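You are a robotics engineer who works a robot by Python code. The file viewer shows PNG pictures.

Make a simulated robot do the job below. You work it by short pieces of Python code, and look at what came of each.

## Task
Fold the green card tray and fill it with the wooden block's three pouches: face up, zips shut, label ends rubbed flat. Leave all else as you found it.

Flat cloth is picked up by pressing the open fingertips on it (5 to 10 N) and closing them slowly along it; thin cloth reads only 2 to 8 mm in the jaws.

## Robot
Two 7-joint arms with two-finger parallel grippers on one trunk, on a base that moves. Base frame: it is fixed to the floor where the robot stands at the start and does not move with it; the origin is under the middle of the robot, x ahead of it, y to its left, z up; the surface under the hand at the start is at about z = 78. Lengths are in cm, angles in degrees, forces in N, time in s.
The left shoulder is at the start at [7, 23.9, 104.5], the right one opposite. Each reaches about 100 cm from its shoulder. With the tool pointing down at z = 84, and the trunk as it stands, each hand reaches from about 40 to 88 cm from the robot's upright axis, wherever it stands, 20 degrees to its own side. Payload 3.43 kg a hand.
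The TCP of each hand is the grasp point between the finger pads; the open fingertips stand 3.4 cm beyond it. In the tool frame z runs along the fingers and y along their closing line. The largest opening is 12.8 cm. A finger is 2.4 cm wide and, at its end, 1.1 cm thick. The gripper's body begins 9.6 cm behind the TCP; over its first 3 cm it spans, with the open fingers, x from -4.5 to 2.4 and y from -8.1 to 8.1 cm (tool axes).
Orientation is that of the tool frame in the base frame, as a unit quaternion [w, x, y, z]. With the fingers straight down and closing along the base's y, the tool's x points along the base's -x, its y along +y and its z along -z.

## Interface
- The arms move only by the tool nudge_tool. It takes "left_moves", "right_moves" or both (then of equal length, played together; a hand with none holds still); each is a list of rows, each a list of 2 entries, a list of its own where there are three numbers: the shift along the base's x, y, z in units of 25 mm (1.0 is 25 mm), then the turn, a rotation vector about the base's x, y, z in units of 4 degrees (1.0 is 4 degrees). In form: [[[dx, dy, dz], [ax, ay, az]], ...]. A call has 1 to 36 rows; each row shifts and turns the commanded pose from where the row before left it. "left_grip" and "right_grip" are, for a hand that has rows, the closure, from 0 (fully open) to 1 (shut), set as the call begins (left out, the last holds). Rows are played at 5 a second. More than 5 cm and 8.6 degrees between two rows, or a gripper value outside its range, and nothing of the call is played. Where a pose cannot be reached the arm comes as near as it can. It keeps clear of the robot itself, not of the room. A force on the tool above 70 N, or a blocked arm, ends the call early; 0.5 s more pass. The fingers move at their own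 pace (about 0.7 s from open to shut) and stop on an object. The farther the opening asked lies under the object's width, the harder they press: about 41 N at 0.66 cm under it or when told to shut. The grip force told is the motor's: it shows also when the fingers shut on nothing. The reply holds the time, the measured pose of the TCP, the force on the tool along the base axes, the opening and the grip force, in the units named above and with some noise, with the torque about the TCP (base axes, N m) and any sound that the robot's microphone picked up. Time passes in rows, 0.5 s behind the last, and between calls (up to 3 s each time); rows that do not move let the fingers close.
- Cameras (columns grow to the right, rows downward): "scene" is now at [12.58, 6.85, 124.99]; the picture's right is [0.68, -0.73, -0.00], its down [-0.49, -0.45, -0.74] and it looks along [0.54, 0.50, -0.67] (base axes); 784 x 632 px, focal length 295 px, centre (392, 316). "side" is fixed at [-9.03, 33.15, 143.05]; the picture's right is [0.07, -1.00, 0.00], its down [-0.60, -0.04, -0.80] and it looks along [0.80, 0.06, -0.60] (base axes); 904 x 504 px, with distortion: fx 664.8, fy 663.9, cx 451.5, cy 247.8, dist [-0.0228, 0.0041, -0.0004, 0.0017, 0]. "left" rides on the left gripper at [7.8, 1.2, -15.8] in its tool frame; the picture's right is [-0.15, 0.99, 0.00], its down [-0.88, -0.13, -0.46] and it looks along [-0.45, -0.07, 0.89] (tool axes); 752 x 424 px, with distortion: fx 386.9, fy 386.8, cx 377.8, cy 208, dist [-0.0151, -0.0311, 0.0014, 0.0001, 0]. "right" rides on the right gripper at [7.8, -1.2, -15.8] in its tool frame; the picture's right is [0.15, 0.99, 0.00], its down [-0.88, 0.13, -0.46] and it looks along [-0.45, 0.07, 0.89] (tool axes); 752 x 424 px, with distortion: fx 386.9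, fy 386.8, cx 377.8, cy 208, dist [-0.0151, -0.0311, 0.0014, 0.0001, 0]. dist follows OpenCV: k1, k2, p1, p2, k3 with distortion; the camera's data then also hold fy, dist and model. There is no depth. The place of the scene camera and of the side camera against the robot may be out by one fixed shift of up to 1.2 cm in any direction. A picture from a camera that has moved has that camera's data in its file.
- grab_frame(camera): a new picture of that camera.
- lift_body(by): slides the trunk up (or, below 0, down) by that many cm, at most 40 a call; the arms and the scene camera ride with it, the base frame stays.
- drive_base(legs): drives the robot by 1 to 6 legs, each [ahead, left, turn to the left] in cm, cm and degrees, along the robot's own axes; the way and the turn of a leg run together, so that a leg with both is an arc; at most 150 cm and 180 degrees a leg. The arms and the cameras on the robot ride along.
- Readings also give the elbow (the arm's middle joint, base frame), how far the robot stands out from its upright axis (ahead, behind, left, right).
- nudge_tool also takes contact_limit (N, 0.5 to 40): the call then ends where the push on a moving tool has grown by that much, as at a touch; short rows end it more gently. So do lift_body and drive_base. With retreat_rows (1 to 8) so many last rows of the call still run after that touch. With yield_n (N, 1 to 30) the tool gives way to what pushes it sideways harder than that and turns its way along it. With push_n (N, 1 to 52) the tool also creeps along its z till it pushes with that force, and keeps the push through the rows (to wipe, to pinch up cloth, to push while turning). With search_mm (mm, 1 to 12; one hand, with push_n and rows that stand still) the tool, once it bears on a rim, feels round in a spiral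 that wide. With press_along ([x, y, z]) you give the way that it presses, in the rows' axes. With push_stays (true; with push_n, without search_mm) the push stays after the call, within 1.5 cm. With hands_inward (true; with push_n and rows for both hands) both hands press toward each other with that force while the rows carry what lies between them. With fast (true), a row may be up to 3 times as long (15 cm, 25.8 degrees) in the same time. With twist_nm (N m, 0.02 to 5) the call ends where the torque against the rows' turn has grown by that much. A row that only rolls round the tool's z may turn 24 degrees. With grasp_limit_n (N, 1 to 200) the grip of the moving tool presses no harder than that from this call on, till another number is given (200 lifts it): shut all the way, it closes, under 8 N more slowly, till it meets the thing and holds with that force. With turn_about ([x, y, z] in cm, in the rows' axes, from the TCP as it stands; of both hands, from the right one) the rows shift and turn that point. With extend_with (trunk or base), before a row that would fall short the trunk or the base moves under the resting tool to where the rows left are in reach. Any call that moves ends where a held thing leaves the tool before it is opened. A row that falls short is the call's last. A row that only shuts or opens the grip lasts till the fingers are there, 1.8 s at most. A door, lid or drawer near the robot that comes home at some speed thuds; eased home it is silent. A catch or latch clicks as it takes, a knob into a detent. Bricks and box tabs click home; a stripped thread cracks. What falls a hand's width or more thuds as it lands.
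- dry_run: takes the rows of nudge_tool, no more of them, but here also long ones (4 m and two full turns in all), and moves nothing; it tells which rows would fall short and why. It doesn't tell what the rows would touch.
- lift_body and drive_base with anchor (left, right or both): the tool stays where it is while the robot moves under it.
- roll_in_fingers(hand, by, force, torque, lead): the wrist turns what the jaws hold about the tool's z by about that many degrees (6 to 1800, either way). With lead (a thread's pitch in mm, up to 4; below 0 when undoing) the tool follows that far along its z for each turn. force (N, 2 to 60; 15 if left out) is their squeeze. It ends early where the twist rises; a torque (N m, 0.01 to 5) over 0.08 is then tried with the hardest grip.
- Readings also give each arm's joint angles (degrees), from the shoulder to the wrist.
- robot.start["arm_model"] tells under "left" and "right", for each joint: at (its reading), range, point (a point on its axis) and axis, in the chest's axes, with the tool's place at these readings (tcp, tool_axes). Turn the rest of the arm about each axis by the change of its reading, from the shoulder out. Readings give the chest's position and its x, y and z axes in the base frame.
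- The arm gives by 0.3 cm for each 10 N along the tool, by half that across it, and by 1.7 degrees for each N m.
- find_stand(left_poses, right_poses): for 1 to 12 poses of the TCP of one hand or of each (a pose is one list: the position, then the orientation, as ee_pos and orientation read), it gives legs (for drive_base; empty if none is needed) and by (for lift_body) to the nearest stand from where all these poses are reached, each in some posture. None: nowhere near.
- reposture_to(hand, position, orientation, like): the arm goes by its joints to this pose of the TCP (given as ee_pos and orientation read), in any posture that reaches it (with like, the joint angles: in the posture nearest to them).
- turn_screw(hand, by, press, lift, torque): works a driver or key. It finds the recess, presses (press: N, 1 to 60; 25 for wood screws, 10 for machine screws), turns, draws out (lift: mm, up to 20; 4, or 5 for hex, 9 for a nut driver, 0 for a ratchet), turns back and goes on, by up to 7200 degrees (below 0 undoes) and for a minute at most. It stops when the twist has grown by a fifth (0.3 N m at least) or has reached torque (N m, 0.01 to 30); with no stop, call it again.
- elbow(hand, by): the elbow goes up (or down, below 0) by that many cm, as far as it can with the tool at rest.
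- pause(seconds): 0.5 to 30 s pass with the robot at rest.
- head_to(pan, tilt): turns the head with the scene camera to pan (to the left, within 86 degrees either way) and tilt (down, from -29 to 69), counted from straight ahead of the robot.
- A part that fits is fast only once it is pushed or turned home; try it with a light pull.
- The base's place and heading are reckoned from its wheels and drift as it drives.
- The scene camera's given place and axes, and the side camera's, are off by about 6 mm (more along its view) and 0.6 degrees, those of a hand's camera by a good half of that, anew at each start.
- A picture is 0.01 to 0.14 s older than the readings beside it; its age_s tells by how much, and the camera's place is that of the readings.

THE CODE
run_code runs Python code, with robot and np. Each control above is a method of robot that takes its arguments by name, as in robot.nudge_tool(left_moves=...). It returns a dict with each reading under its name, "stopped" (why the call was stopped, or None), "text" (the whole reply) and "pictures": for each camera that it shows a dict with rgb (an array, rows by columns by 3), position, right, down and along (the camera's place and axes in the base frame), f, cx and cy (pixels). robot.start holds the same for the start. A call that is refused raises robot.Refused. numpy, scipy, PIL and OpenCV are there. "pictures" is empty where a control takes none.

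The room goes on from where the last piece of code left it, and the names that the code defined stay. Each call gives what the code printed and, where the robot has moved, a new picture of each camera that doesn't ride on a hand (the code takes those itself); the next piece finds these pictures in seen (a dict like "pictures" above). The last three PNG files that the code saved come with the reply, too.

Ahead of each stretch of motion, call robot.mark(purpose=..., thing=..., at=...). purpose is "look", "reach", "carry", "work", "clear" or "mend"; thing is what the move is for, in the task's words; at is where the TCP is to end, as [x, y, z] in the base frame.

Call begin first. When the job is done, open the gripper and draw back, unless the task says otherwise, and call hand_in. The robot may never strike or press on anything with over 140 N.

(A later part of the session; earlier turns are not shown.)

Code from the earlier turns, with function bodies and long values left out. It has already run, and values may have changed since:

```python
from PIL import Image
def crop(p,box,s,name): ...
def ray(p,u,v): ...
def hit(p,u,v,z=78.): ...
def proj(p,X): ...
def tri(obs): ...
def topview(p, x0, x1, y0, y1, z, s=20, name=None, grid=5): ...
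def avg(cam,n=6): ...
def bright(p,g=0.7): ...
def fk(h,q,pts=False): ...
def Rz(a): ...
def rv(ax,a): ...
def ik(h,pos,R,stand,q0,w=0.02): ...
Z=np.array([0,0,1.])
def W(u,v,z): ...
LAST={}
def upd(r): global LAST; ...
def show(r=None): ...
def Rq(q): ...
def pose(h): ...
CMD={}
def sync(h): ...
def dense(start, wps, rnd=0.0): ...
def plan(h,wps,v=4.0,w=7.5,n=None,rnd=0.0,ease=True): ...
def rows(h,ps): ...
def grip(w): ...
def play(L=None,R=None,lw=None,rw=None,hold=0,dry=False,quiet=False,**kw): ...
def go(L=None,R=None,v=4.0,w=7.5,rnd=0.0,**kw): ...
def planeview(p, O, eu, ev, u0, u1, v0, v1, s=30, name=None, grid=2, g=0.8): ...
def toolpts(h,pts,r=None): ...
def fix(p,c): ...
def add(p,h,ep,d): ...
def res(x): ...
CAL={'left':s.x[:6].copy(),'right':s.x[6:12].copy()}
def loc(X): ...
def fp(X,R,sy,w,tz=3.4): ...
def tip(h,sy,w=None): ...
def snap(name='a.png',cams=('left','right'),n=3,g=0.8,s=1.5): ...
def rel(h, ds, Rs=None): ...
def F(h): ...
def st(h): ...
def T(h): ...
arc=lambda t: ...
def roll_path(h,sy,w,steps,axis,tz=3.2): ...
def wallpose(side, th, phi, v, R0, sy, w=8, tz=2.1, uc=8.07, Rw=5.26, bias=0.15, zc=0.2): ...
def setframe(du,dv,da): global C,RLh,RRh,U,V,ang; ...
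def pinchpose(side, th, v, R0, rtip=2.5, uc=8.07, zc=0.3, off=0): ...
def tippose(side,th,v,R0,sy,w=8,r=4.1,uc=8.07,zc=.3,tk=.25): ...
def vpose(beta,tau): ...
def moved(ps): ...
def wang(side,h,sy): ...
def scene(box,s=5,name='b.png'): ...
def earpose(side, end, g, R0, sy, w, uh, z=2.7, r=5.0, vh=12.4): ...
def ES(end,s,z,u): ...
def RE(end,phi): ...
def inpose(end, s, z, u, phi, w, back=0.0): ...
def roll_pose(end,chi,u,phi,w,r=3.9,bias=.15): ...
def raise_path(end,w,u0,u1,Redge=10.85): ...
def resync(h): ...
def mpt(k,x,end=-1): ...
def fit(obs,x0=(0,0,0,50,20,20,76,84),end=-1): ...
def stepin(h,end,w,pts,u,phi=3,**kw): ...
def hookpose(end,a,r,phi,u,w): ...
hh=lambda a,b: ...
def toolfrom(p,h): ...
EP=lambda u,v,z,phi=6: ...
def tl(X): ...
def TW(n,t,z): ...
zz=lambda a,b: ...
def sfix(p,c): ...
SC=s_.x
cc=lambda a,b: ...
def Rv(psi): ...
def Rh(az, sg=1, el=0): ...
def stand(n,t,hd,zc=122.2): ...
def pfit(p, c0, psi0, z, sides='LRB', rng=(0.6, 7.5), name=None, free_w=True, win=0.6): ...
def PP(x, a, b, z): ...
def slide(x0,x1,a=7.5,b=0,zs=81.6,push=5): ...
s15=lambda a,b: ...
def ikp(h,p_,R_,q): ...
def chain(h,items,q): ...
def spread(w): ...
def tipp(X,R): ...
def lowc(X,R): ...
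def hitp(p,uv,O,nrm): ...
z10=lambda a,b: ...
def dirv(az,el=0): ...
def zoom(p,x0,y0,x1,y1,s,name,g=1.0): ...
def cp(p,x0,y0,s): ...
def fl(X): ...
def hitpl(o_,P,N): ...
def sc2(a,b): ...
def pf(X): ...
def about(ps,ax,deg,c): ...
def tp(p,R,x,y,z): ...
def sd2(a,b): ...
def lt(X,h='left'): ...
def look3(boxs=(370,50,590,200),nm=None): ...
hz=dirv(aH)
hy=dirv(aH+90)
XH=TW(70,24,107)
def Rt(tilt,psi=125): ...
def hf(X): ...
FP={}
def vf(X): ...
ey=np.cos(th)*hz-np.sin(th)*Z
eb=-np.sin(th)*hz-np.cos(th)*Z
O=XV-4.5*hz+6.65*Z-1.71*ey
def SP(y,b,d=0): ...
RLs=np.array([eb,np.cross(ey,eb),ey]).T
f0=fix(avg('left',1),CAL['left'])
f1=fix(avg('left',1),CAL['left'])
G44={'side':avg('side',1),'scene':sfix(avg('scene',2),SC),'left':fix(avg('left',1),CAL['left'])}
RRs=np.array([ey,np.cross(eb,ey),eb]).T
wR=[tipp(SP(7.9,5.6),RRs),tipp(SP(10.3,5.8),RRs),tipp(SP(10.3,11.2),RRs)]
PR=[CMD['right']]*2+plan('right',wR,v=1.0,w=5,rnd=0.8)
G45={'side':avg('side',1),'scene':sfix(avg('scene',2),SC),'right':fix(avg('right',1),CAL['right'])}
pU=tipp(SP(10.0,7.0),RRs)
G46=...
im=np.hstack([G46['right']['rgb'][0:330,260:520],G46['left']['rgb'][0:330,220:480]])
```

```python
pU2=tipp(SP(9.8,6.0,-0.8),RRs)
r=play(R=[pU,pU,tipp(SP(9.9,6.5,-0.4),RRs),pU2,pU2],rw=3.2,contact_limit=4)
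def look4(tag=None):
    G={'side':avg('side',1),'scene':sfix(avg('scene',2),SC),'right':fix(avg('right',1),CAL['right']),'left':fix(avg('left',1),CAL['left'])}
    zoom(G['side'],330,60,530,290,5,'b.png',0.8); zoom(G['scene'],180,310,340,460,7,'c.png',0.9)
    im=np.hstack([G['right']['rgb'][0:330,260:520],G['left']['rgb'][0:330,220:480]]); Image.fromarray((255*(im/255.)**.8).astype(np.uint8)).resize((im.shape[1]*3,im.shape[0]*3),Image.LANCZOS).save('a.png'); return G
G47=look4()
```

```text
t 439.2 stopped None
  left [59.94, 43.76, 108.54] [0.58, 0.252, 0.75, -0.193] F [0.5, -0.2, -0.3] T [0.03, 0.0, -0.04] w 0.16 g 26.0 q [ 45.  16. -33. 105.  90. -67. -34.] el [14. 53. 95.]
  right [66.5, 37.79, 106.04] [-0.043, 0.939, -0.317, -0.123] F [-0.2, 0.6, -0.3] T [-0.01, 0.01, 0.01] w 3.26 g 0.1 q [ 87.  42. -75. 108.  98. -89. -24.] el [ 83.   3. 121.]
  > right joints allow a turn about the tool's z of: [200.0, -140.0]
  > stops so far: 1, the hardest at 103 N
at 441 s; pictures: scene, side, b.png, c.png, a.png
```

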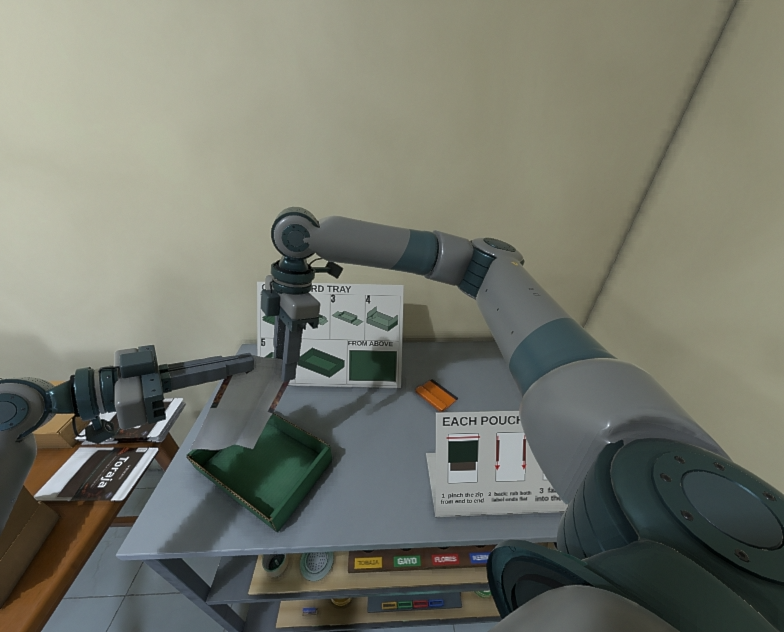

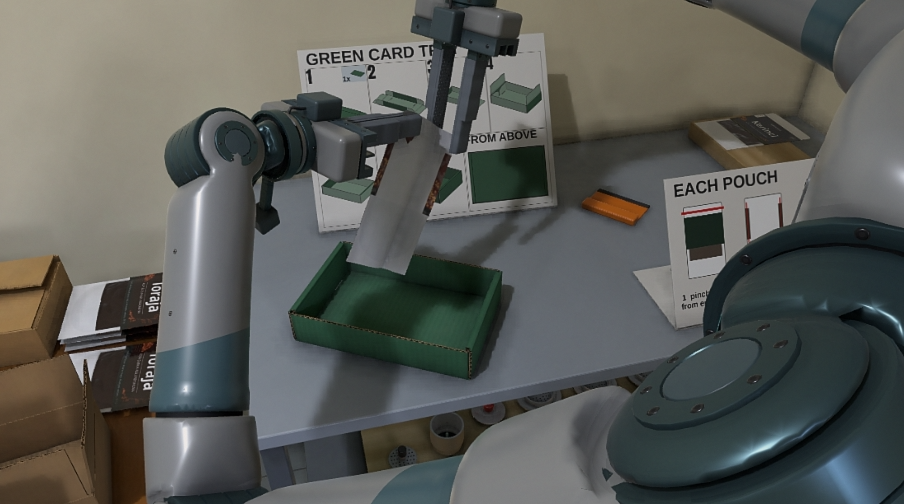

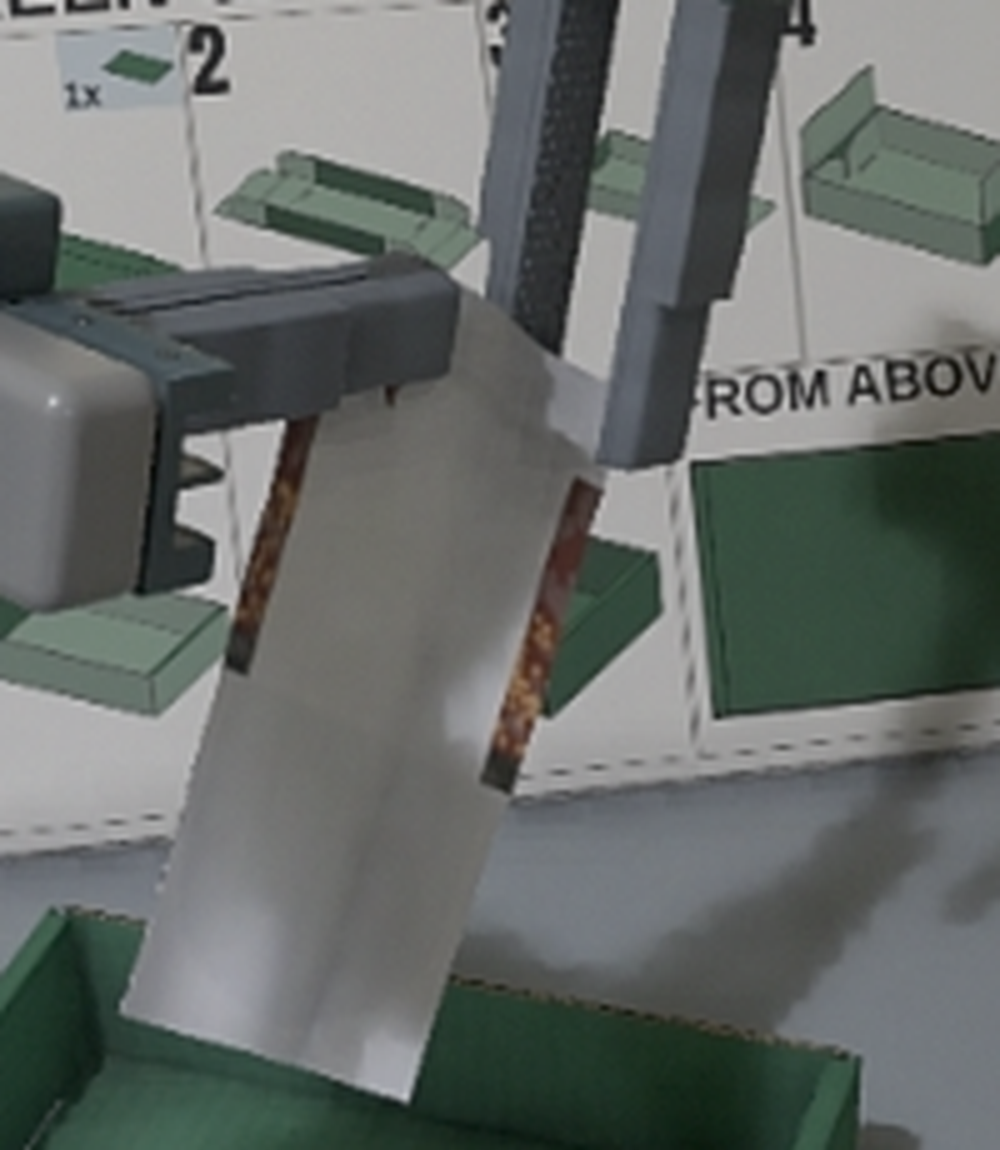

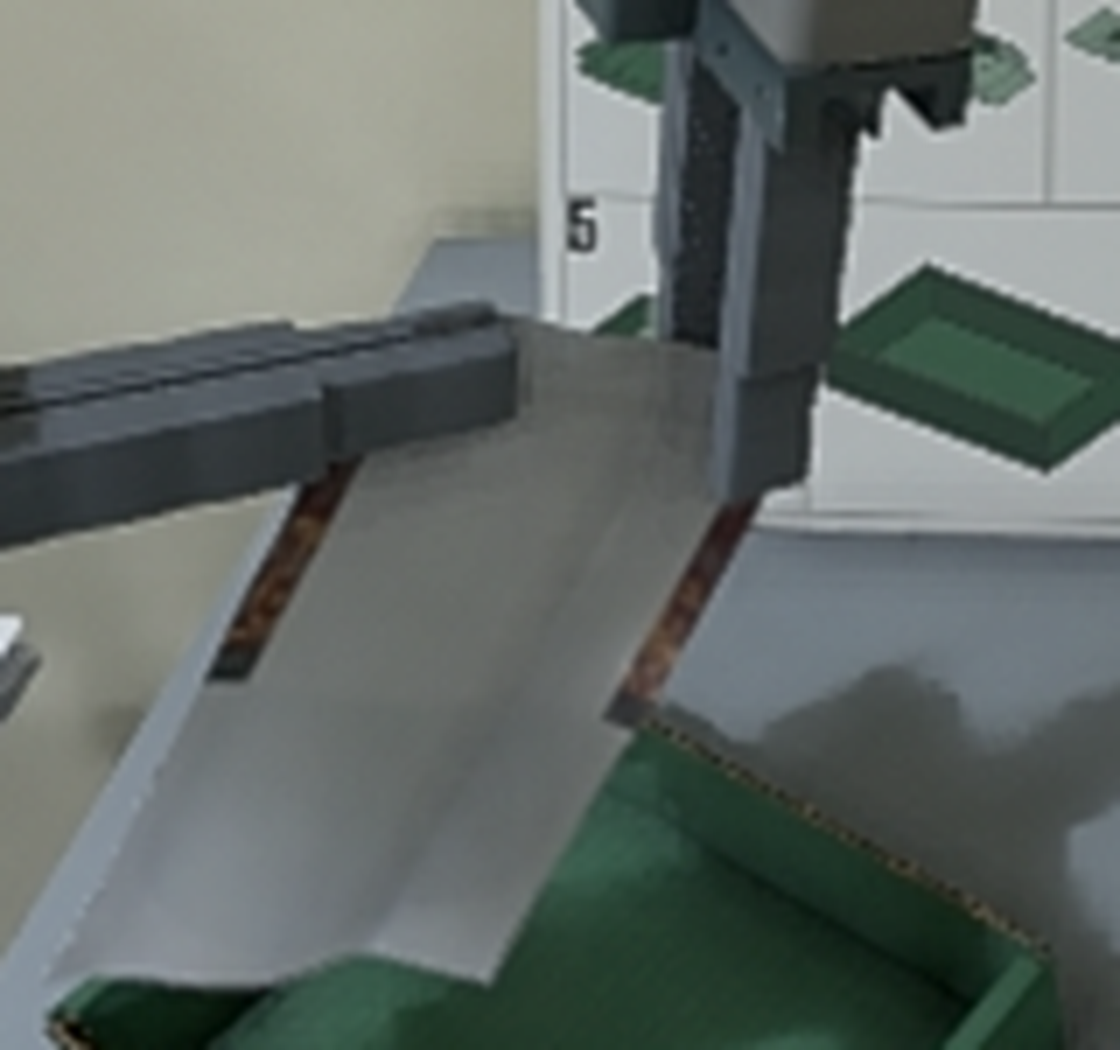

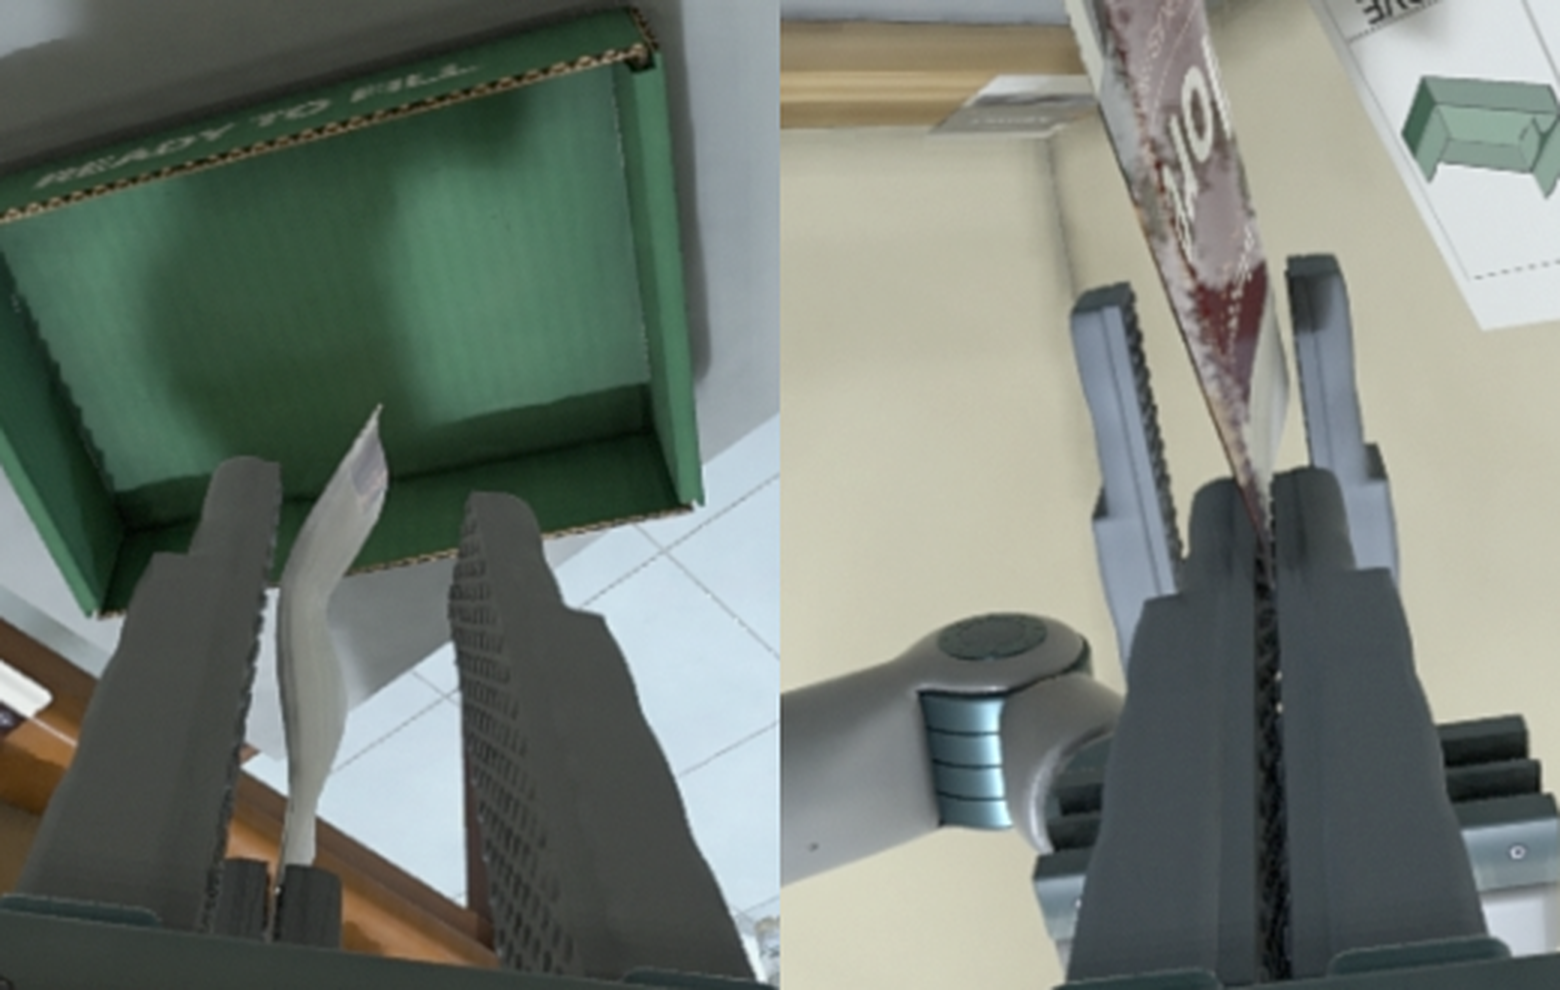

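```python
G48={'side':avg('side',3),'scene':sfix(avg('scene',3),SC),'right':fix(avg('right',1),CAL['right'])}
zoom(G48['side'],330,60,530,290,5,'b.png',0.8); zoom(G48['scene'],180,310,340,460,7,'c.png',0.9)
sd=cp(G47['side'],330,60,5); sc=cp(G47['scene'],180,310,7)
pl,Rl_=pose('left'); pr,Rr=pose('right')
for nm,X,o,o2 in (('l tip top',tp(pl,Rl_,-1.2,-1.18,3.4),(460,287),(517,343)),('l tip bot',tp(pl,Rl_,1.2,-1.18,3.4),(452,378),(517,417)),('r',tp(pr,Rr,-1.2,2.73,3.4),(630,470),(733,503)),('r2',tp(pr,Rr,1.2,2.73,3.4),(683,460),(805,478))):
    print(nm,(proj(G47['side'],X)[0]-np.array(sd(*o)[1:])).round(1),(proj(G47['scene'],X)[0]-np.array(sc(*o2)[1:])).round(1))
u=np.array([0,0.8])
def sf(X): d=np.array(X)-O; return np.array([d@ey,d@eb,d@hy]).round(2)
for k,o in {'A lab bot':[sc2(205,683),sd2(222,672)],'B lab bot':[sc2(632,730),sd2(510,797)],'footA':[sc2(42,985),sd2(120,1012)],'footB':[sc2(490,987),sd2(412,1102)],'ridge foot':[sc2(372,952),sd2(300,1065)]}.items():
    X,e=tri(o); FP[k]=X; print(k,sf(X),e)
for a,b in (((603,483),'B lab top'),((478,298),'top edge'),((560,355),'top edge 2')): print(b,sf(hitpl(sd2(*a),SP(0,0,-0.3 if b[0]=='t' else -1.3),hy)))
for a in ((540,325),(715,352)): print('top edge',sf(hitpl(sc2(*a),O,hy)))
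```

```text
l tip top [ 7.9 -5.1] [0.4 1.6]
l tip bot [ 6.4 -3.6] [0.1 1.9]
r [ 6.4 -1.7] [-1.8  1.2]
r2 [ 7.7 -2.1] [0.1 1.7]
A lab bot [-3.28  9.28 -1.74] [0.19, 0.19]
B lab bot [ 6.89 14.29 -2.72] [0.16, 0.16]
footA [-7.2  16.01 -3.5 ] [0.36, 0.36]
footB [ 2.86 21.09 -4.21] [0.37, 0.37]
ridge foot [ 0.26 20.   -2.56] [0.4, 0.4]
B lab top [10.53  6.98 -1.3 ]
top edge [ 5.62  1.96 -0.3 ]
top edge 2 [ 9.15  3.75 -0.3 ]
top edge [ 4.85  1.51 -0.  ]
top edge [ 9.57  3.54 -0.  ]
at 442 s; pictures: b.png, c.png
```

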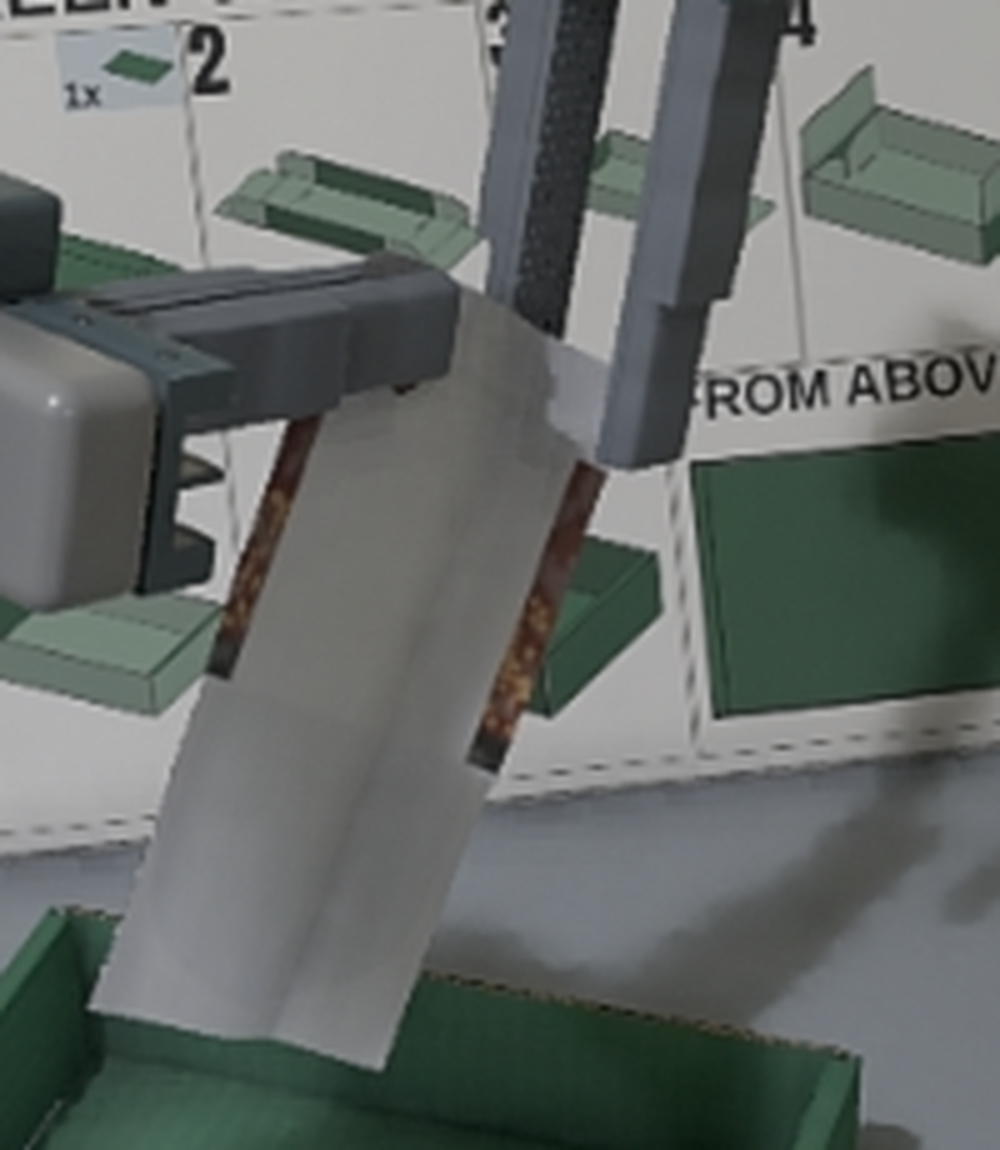

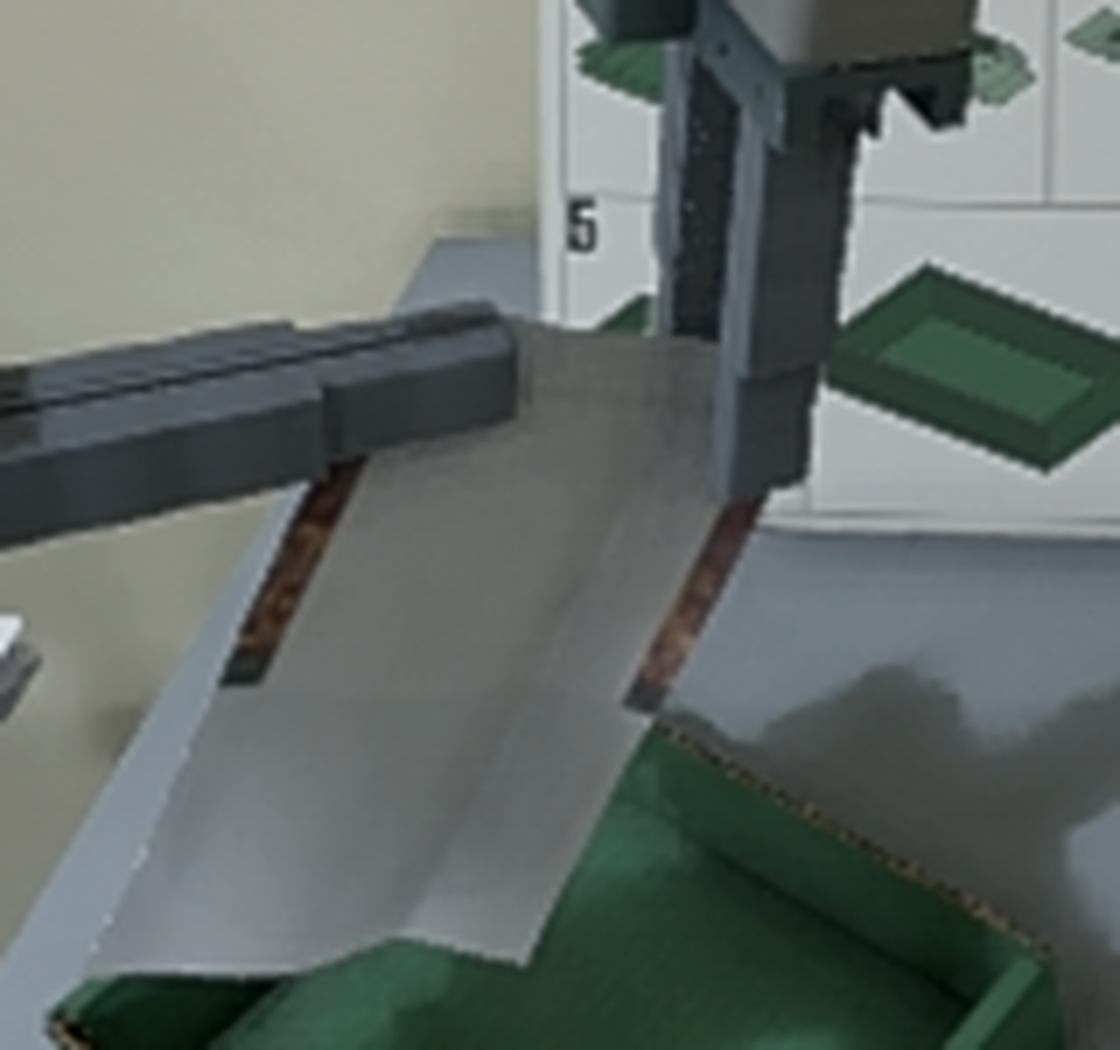

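```python
sd=cp(G48['side'],330,60,5); sc=cp(G48['scene'],180,310,7); u=np.array([0,1.5]); us=np.array([7,-3.5])
for k,o in {'A lab bot':[sc2(218,687),sd2(205,676)],'B lab bot':[sc2(652,718),sd2(495,778)],'footA':[sc2(85,975),sd2(88,1005)],'footB':[sc2(528,968),sd2(385,1072)],'ridge foot':[sc2(402,938),sd2(272,1038)]}.items():
    X,e=tri(o); FP[k]=X; print(k,sf(X),e)
T1=hitpl(sc2(540,322),O,hy); T2=hitpl(sc2(715,340),O,hy); print(sf(T1),sf(T2))
ey2=FP['B lab bot']-FP['A lab bot']; ey2-=hy*(ey2@hy); ey2/=np.linalg.norm(ey2)
l=(FP['footA']+FP['footB']-FP['A lab bot']-FP['B lab bot']); l-=hy*(l@hy); l/=np.linalg.norm(l)
t1=np.degrees(np.arctan2(-ey2[2],ey2@hz)); t2=np.degrees(np.arctan2(-l@hz,-l[2])); print(t1,t2)
th=np.radians((t1+t2)/2); ey=np.cos(th)*hz-np.sin(th)*Z; eb=-np.sin(th)*hz-np.cos(th)*Z
M=(FP['B lab bot']+FP['A lab bot'])/2; M-=hy*((M-XH)@hy)
O=M-6*ey-10.8*eb
print('top edge',sf(T1),sf(T2),'L tip corners',sf(tp(pl,Rl_,-1.2,0,3.4)),sf(tp(pl,Rl_,1.2,0,3.4)),'R tips',sf(pr+3.4*Rr[:,2]))
```

```text
A lab bot [-2.98 10.01 -1.14] [0.02, 0.02]
B lab bot [ 7.63 14.72 -1.88] [0.12, 0.12]
footA [-6.34 17.31 -2.04] [0.05, 0.05]
footB [ 4.07 21.98 -2.79] [0.18, 0.18]
ridge foot [ 1.12 20.75 -1.3 ] [0.11, 0.11]
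[4.85 1.57 0.  ] [9.56 3.29 0.  ]
38.65461302208002 40.103733812134884
top edge [ 3.79 -0.07  0.  ] [ 8.79 -0.46  0.  ] L tip corners [ 2.89  0.02 -0.  ] [3.89 2.2  0.  ] R tips [10.12  1.96 -0.79]
at 442 s; pictures: none, as the robot has not moved
```

```python
O=O-0.25*eb
RRs=np.array([ey,np.cross(eb,ey),eb]).T
wR=[tipp(SP(6.3,2.6,-0.3),RRs),tipp(SP(6.1,11.0,-0.4),RRs)]
robot.mark(purpose='reach',thing='Flores pouch: its middle, across the zip',at=list(wR[-1][0]))
r=go(R=wR,v=1.5,w=6,rnd=1.5,rw=2.6,contact_limit=3)
G49=look4()
```

```text
t 446.7 stopped None
  left [59.94, 43.77, 108.52] [0.58, 0.252, 0.75, -0.193] F [0.5, -0.6, -0.9] T [0.01, 0.01, 0.02] w 0.16 g 26.3 q [ 45.  16. -33. 105.  90. -67. -34.] el [14. 53. 95.]
  right [60.62, 42.63, 101.08] [-0.109, 0.893, -0.301, -0.316] F [-0.3, 0.0, -0.3] T [-0.02, -0.02, -0.03] w 2.64 g 0.0 q [ 73.  43. -70. 108.  99. -67. -31.] el [ 83.   1. 114.]
  > right joints allow a turn about the tool's z of: [210.0, -140.0]
  > stops so far: 1, the hardest at 103 N
at 448 s; pictures: scene, side, b.png, c.png, a.png
```

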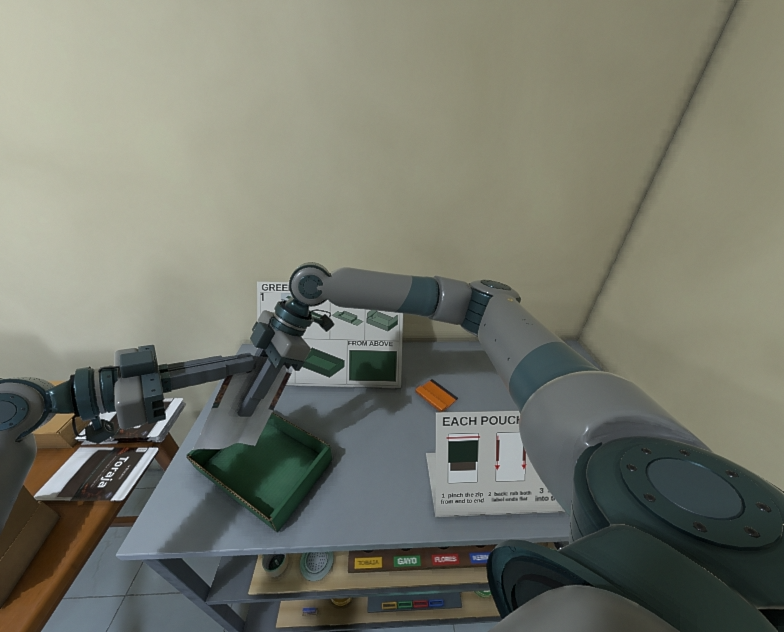

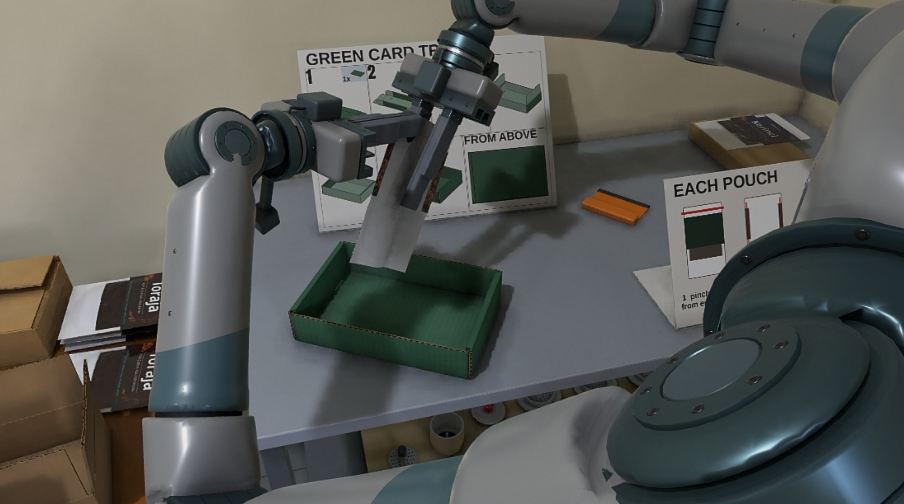

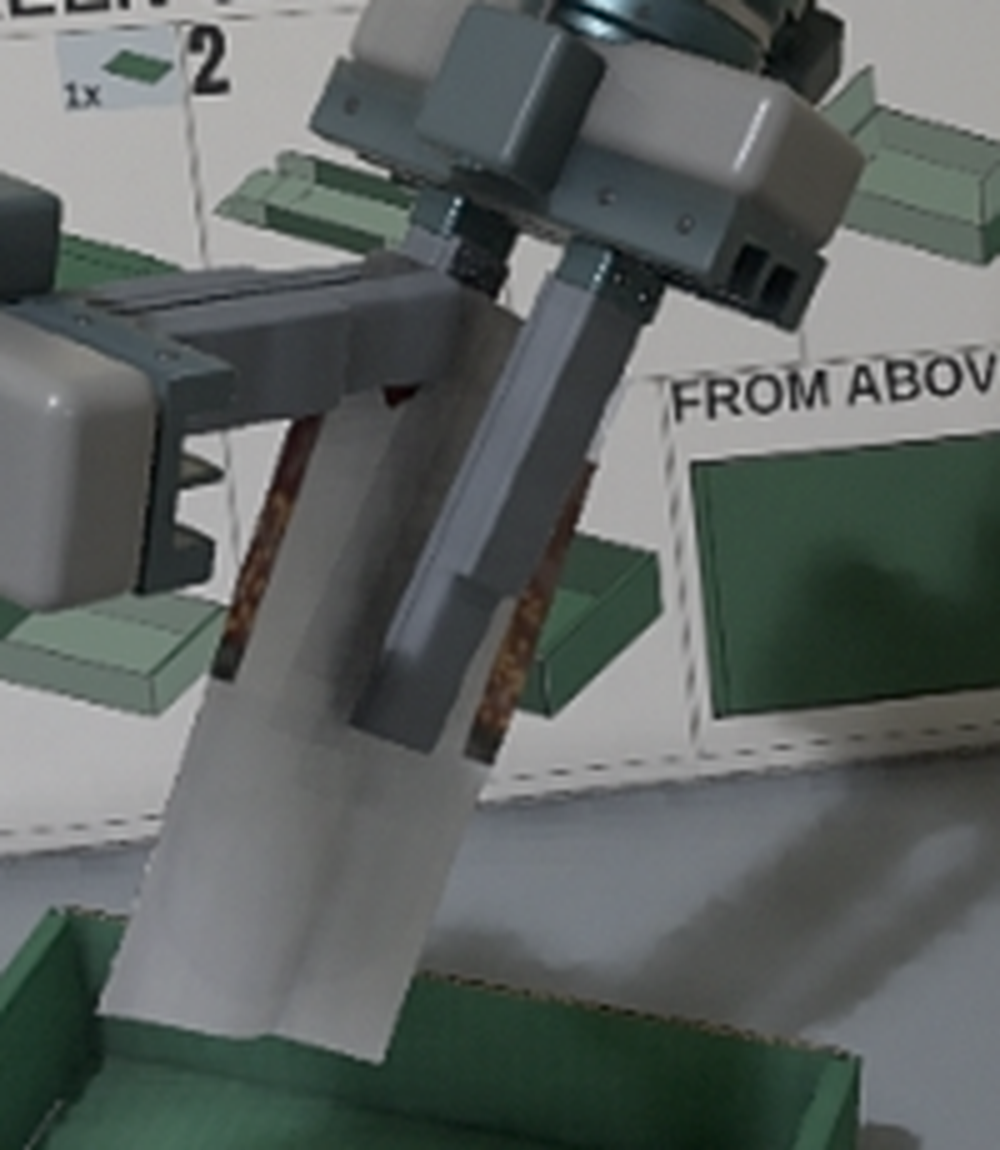

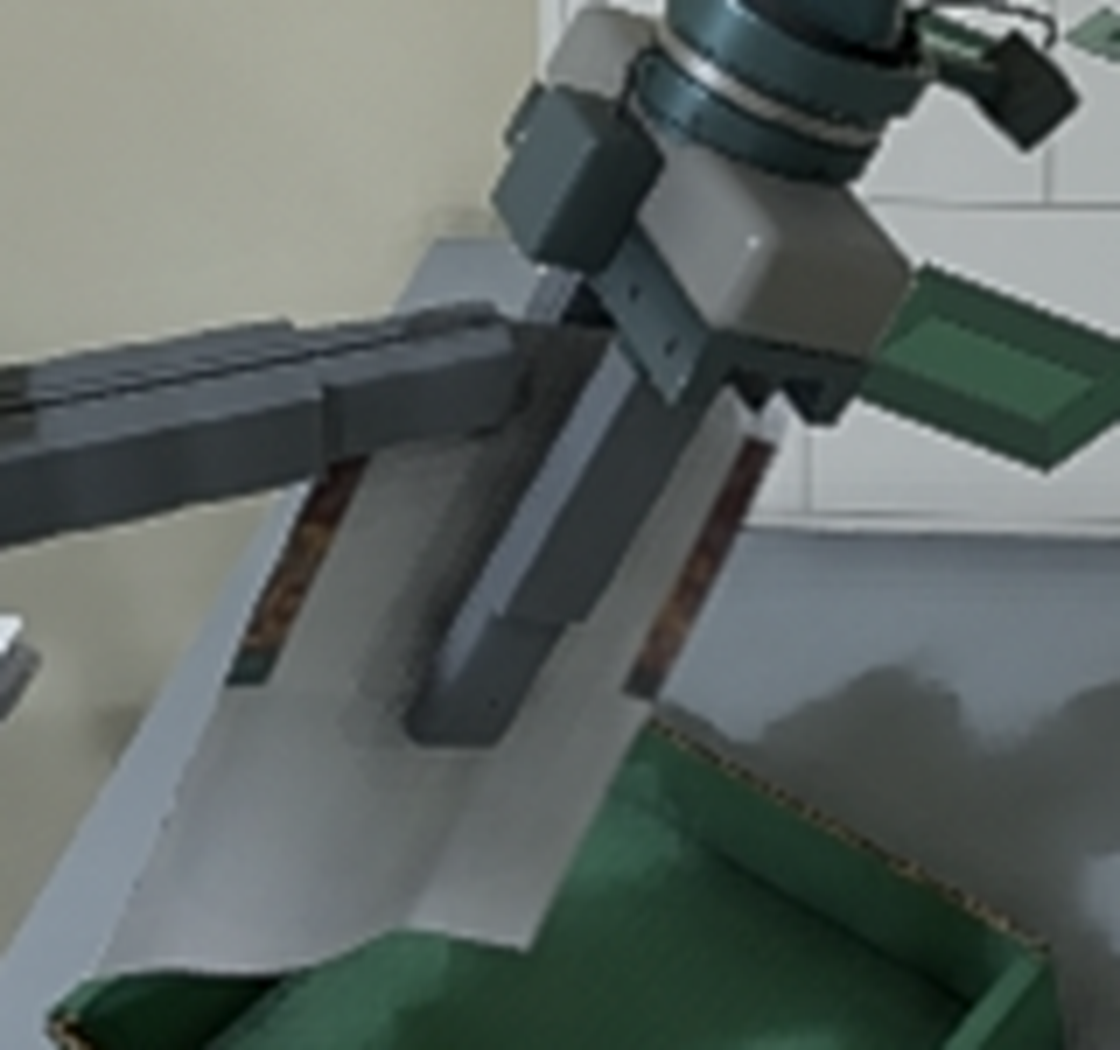

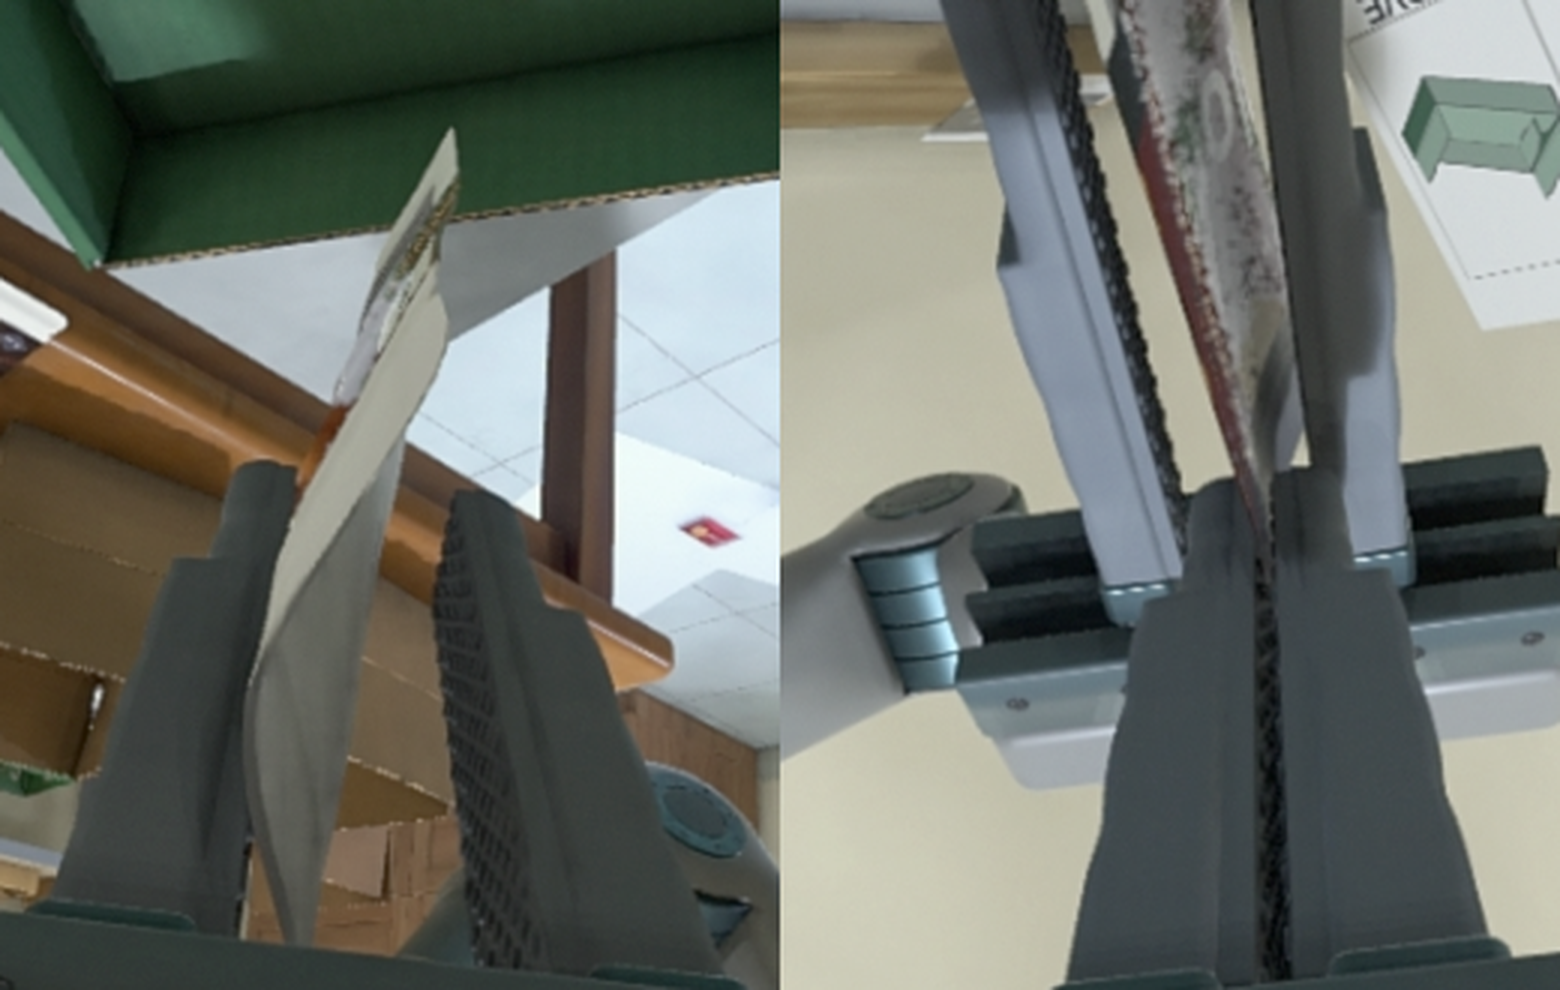

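```python
pC=tipp(SP(6.1,11.0,0.05),RRs)
robot.mark(purpose='work',thing='Flores pouch: pinch the middle of its zip',at=list(pC[0]))
play(R=[pC],rw=0.9,quiet=True)
play(R=[pC],rw=0.0,grasp_limit_n=6,quiet=True); print(LAST['right_gripper_width'],LAST['right_grip_force'])
play(R=[pC],rw=0.0,grasp_limit_n=30,quiet=True); print(LAST['right_gripper_width'],LAST['right_grip_force'])
r=play(L=[CMD['left']]*2,lw=3.0)
G50=look4()
```

```text
0.22 5.0
0.18 23.6
t 452.3 stopped None
  left [59.98, 43.79, 108.52] [0.579, 0.252, 0.751, -0.194] F [-0.1, 0.0, 0.2] T [-0.02, -0.01, -0.01] w 2.94 g 0.0 q [ 45.  16. -33. 104.  90. -67. -34.] el [15. 53. 95.]
  right [60.98, 43.05, 101.27] [-0.107, 0.892, -0.3, -0.32] F [-0.1, -0.2, 0.1] T [-0.05, 0.0, 0.02] w 0.18 g 23.7 q [ 74.  43. -71. 107. 101. -66. -32.] el [ 83.   2. 114.]
  > left joints allow a turn about the tool's z of: [130.0, -200.0]
  > stops so far: 1, the hardest at 103 N
at 454 s; pictures: scene, side, b.png, c.png, a.png
```

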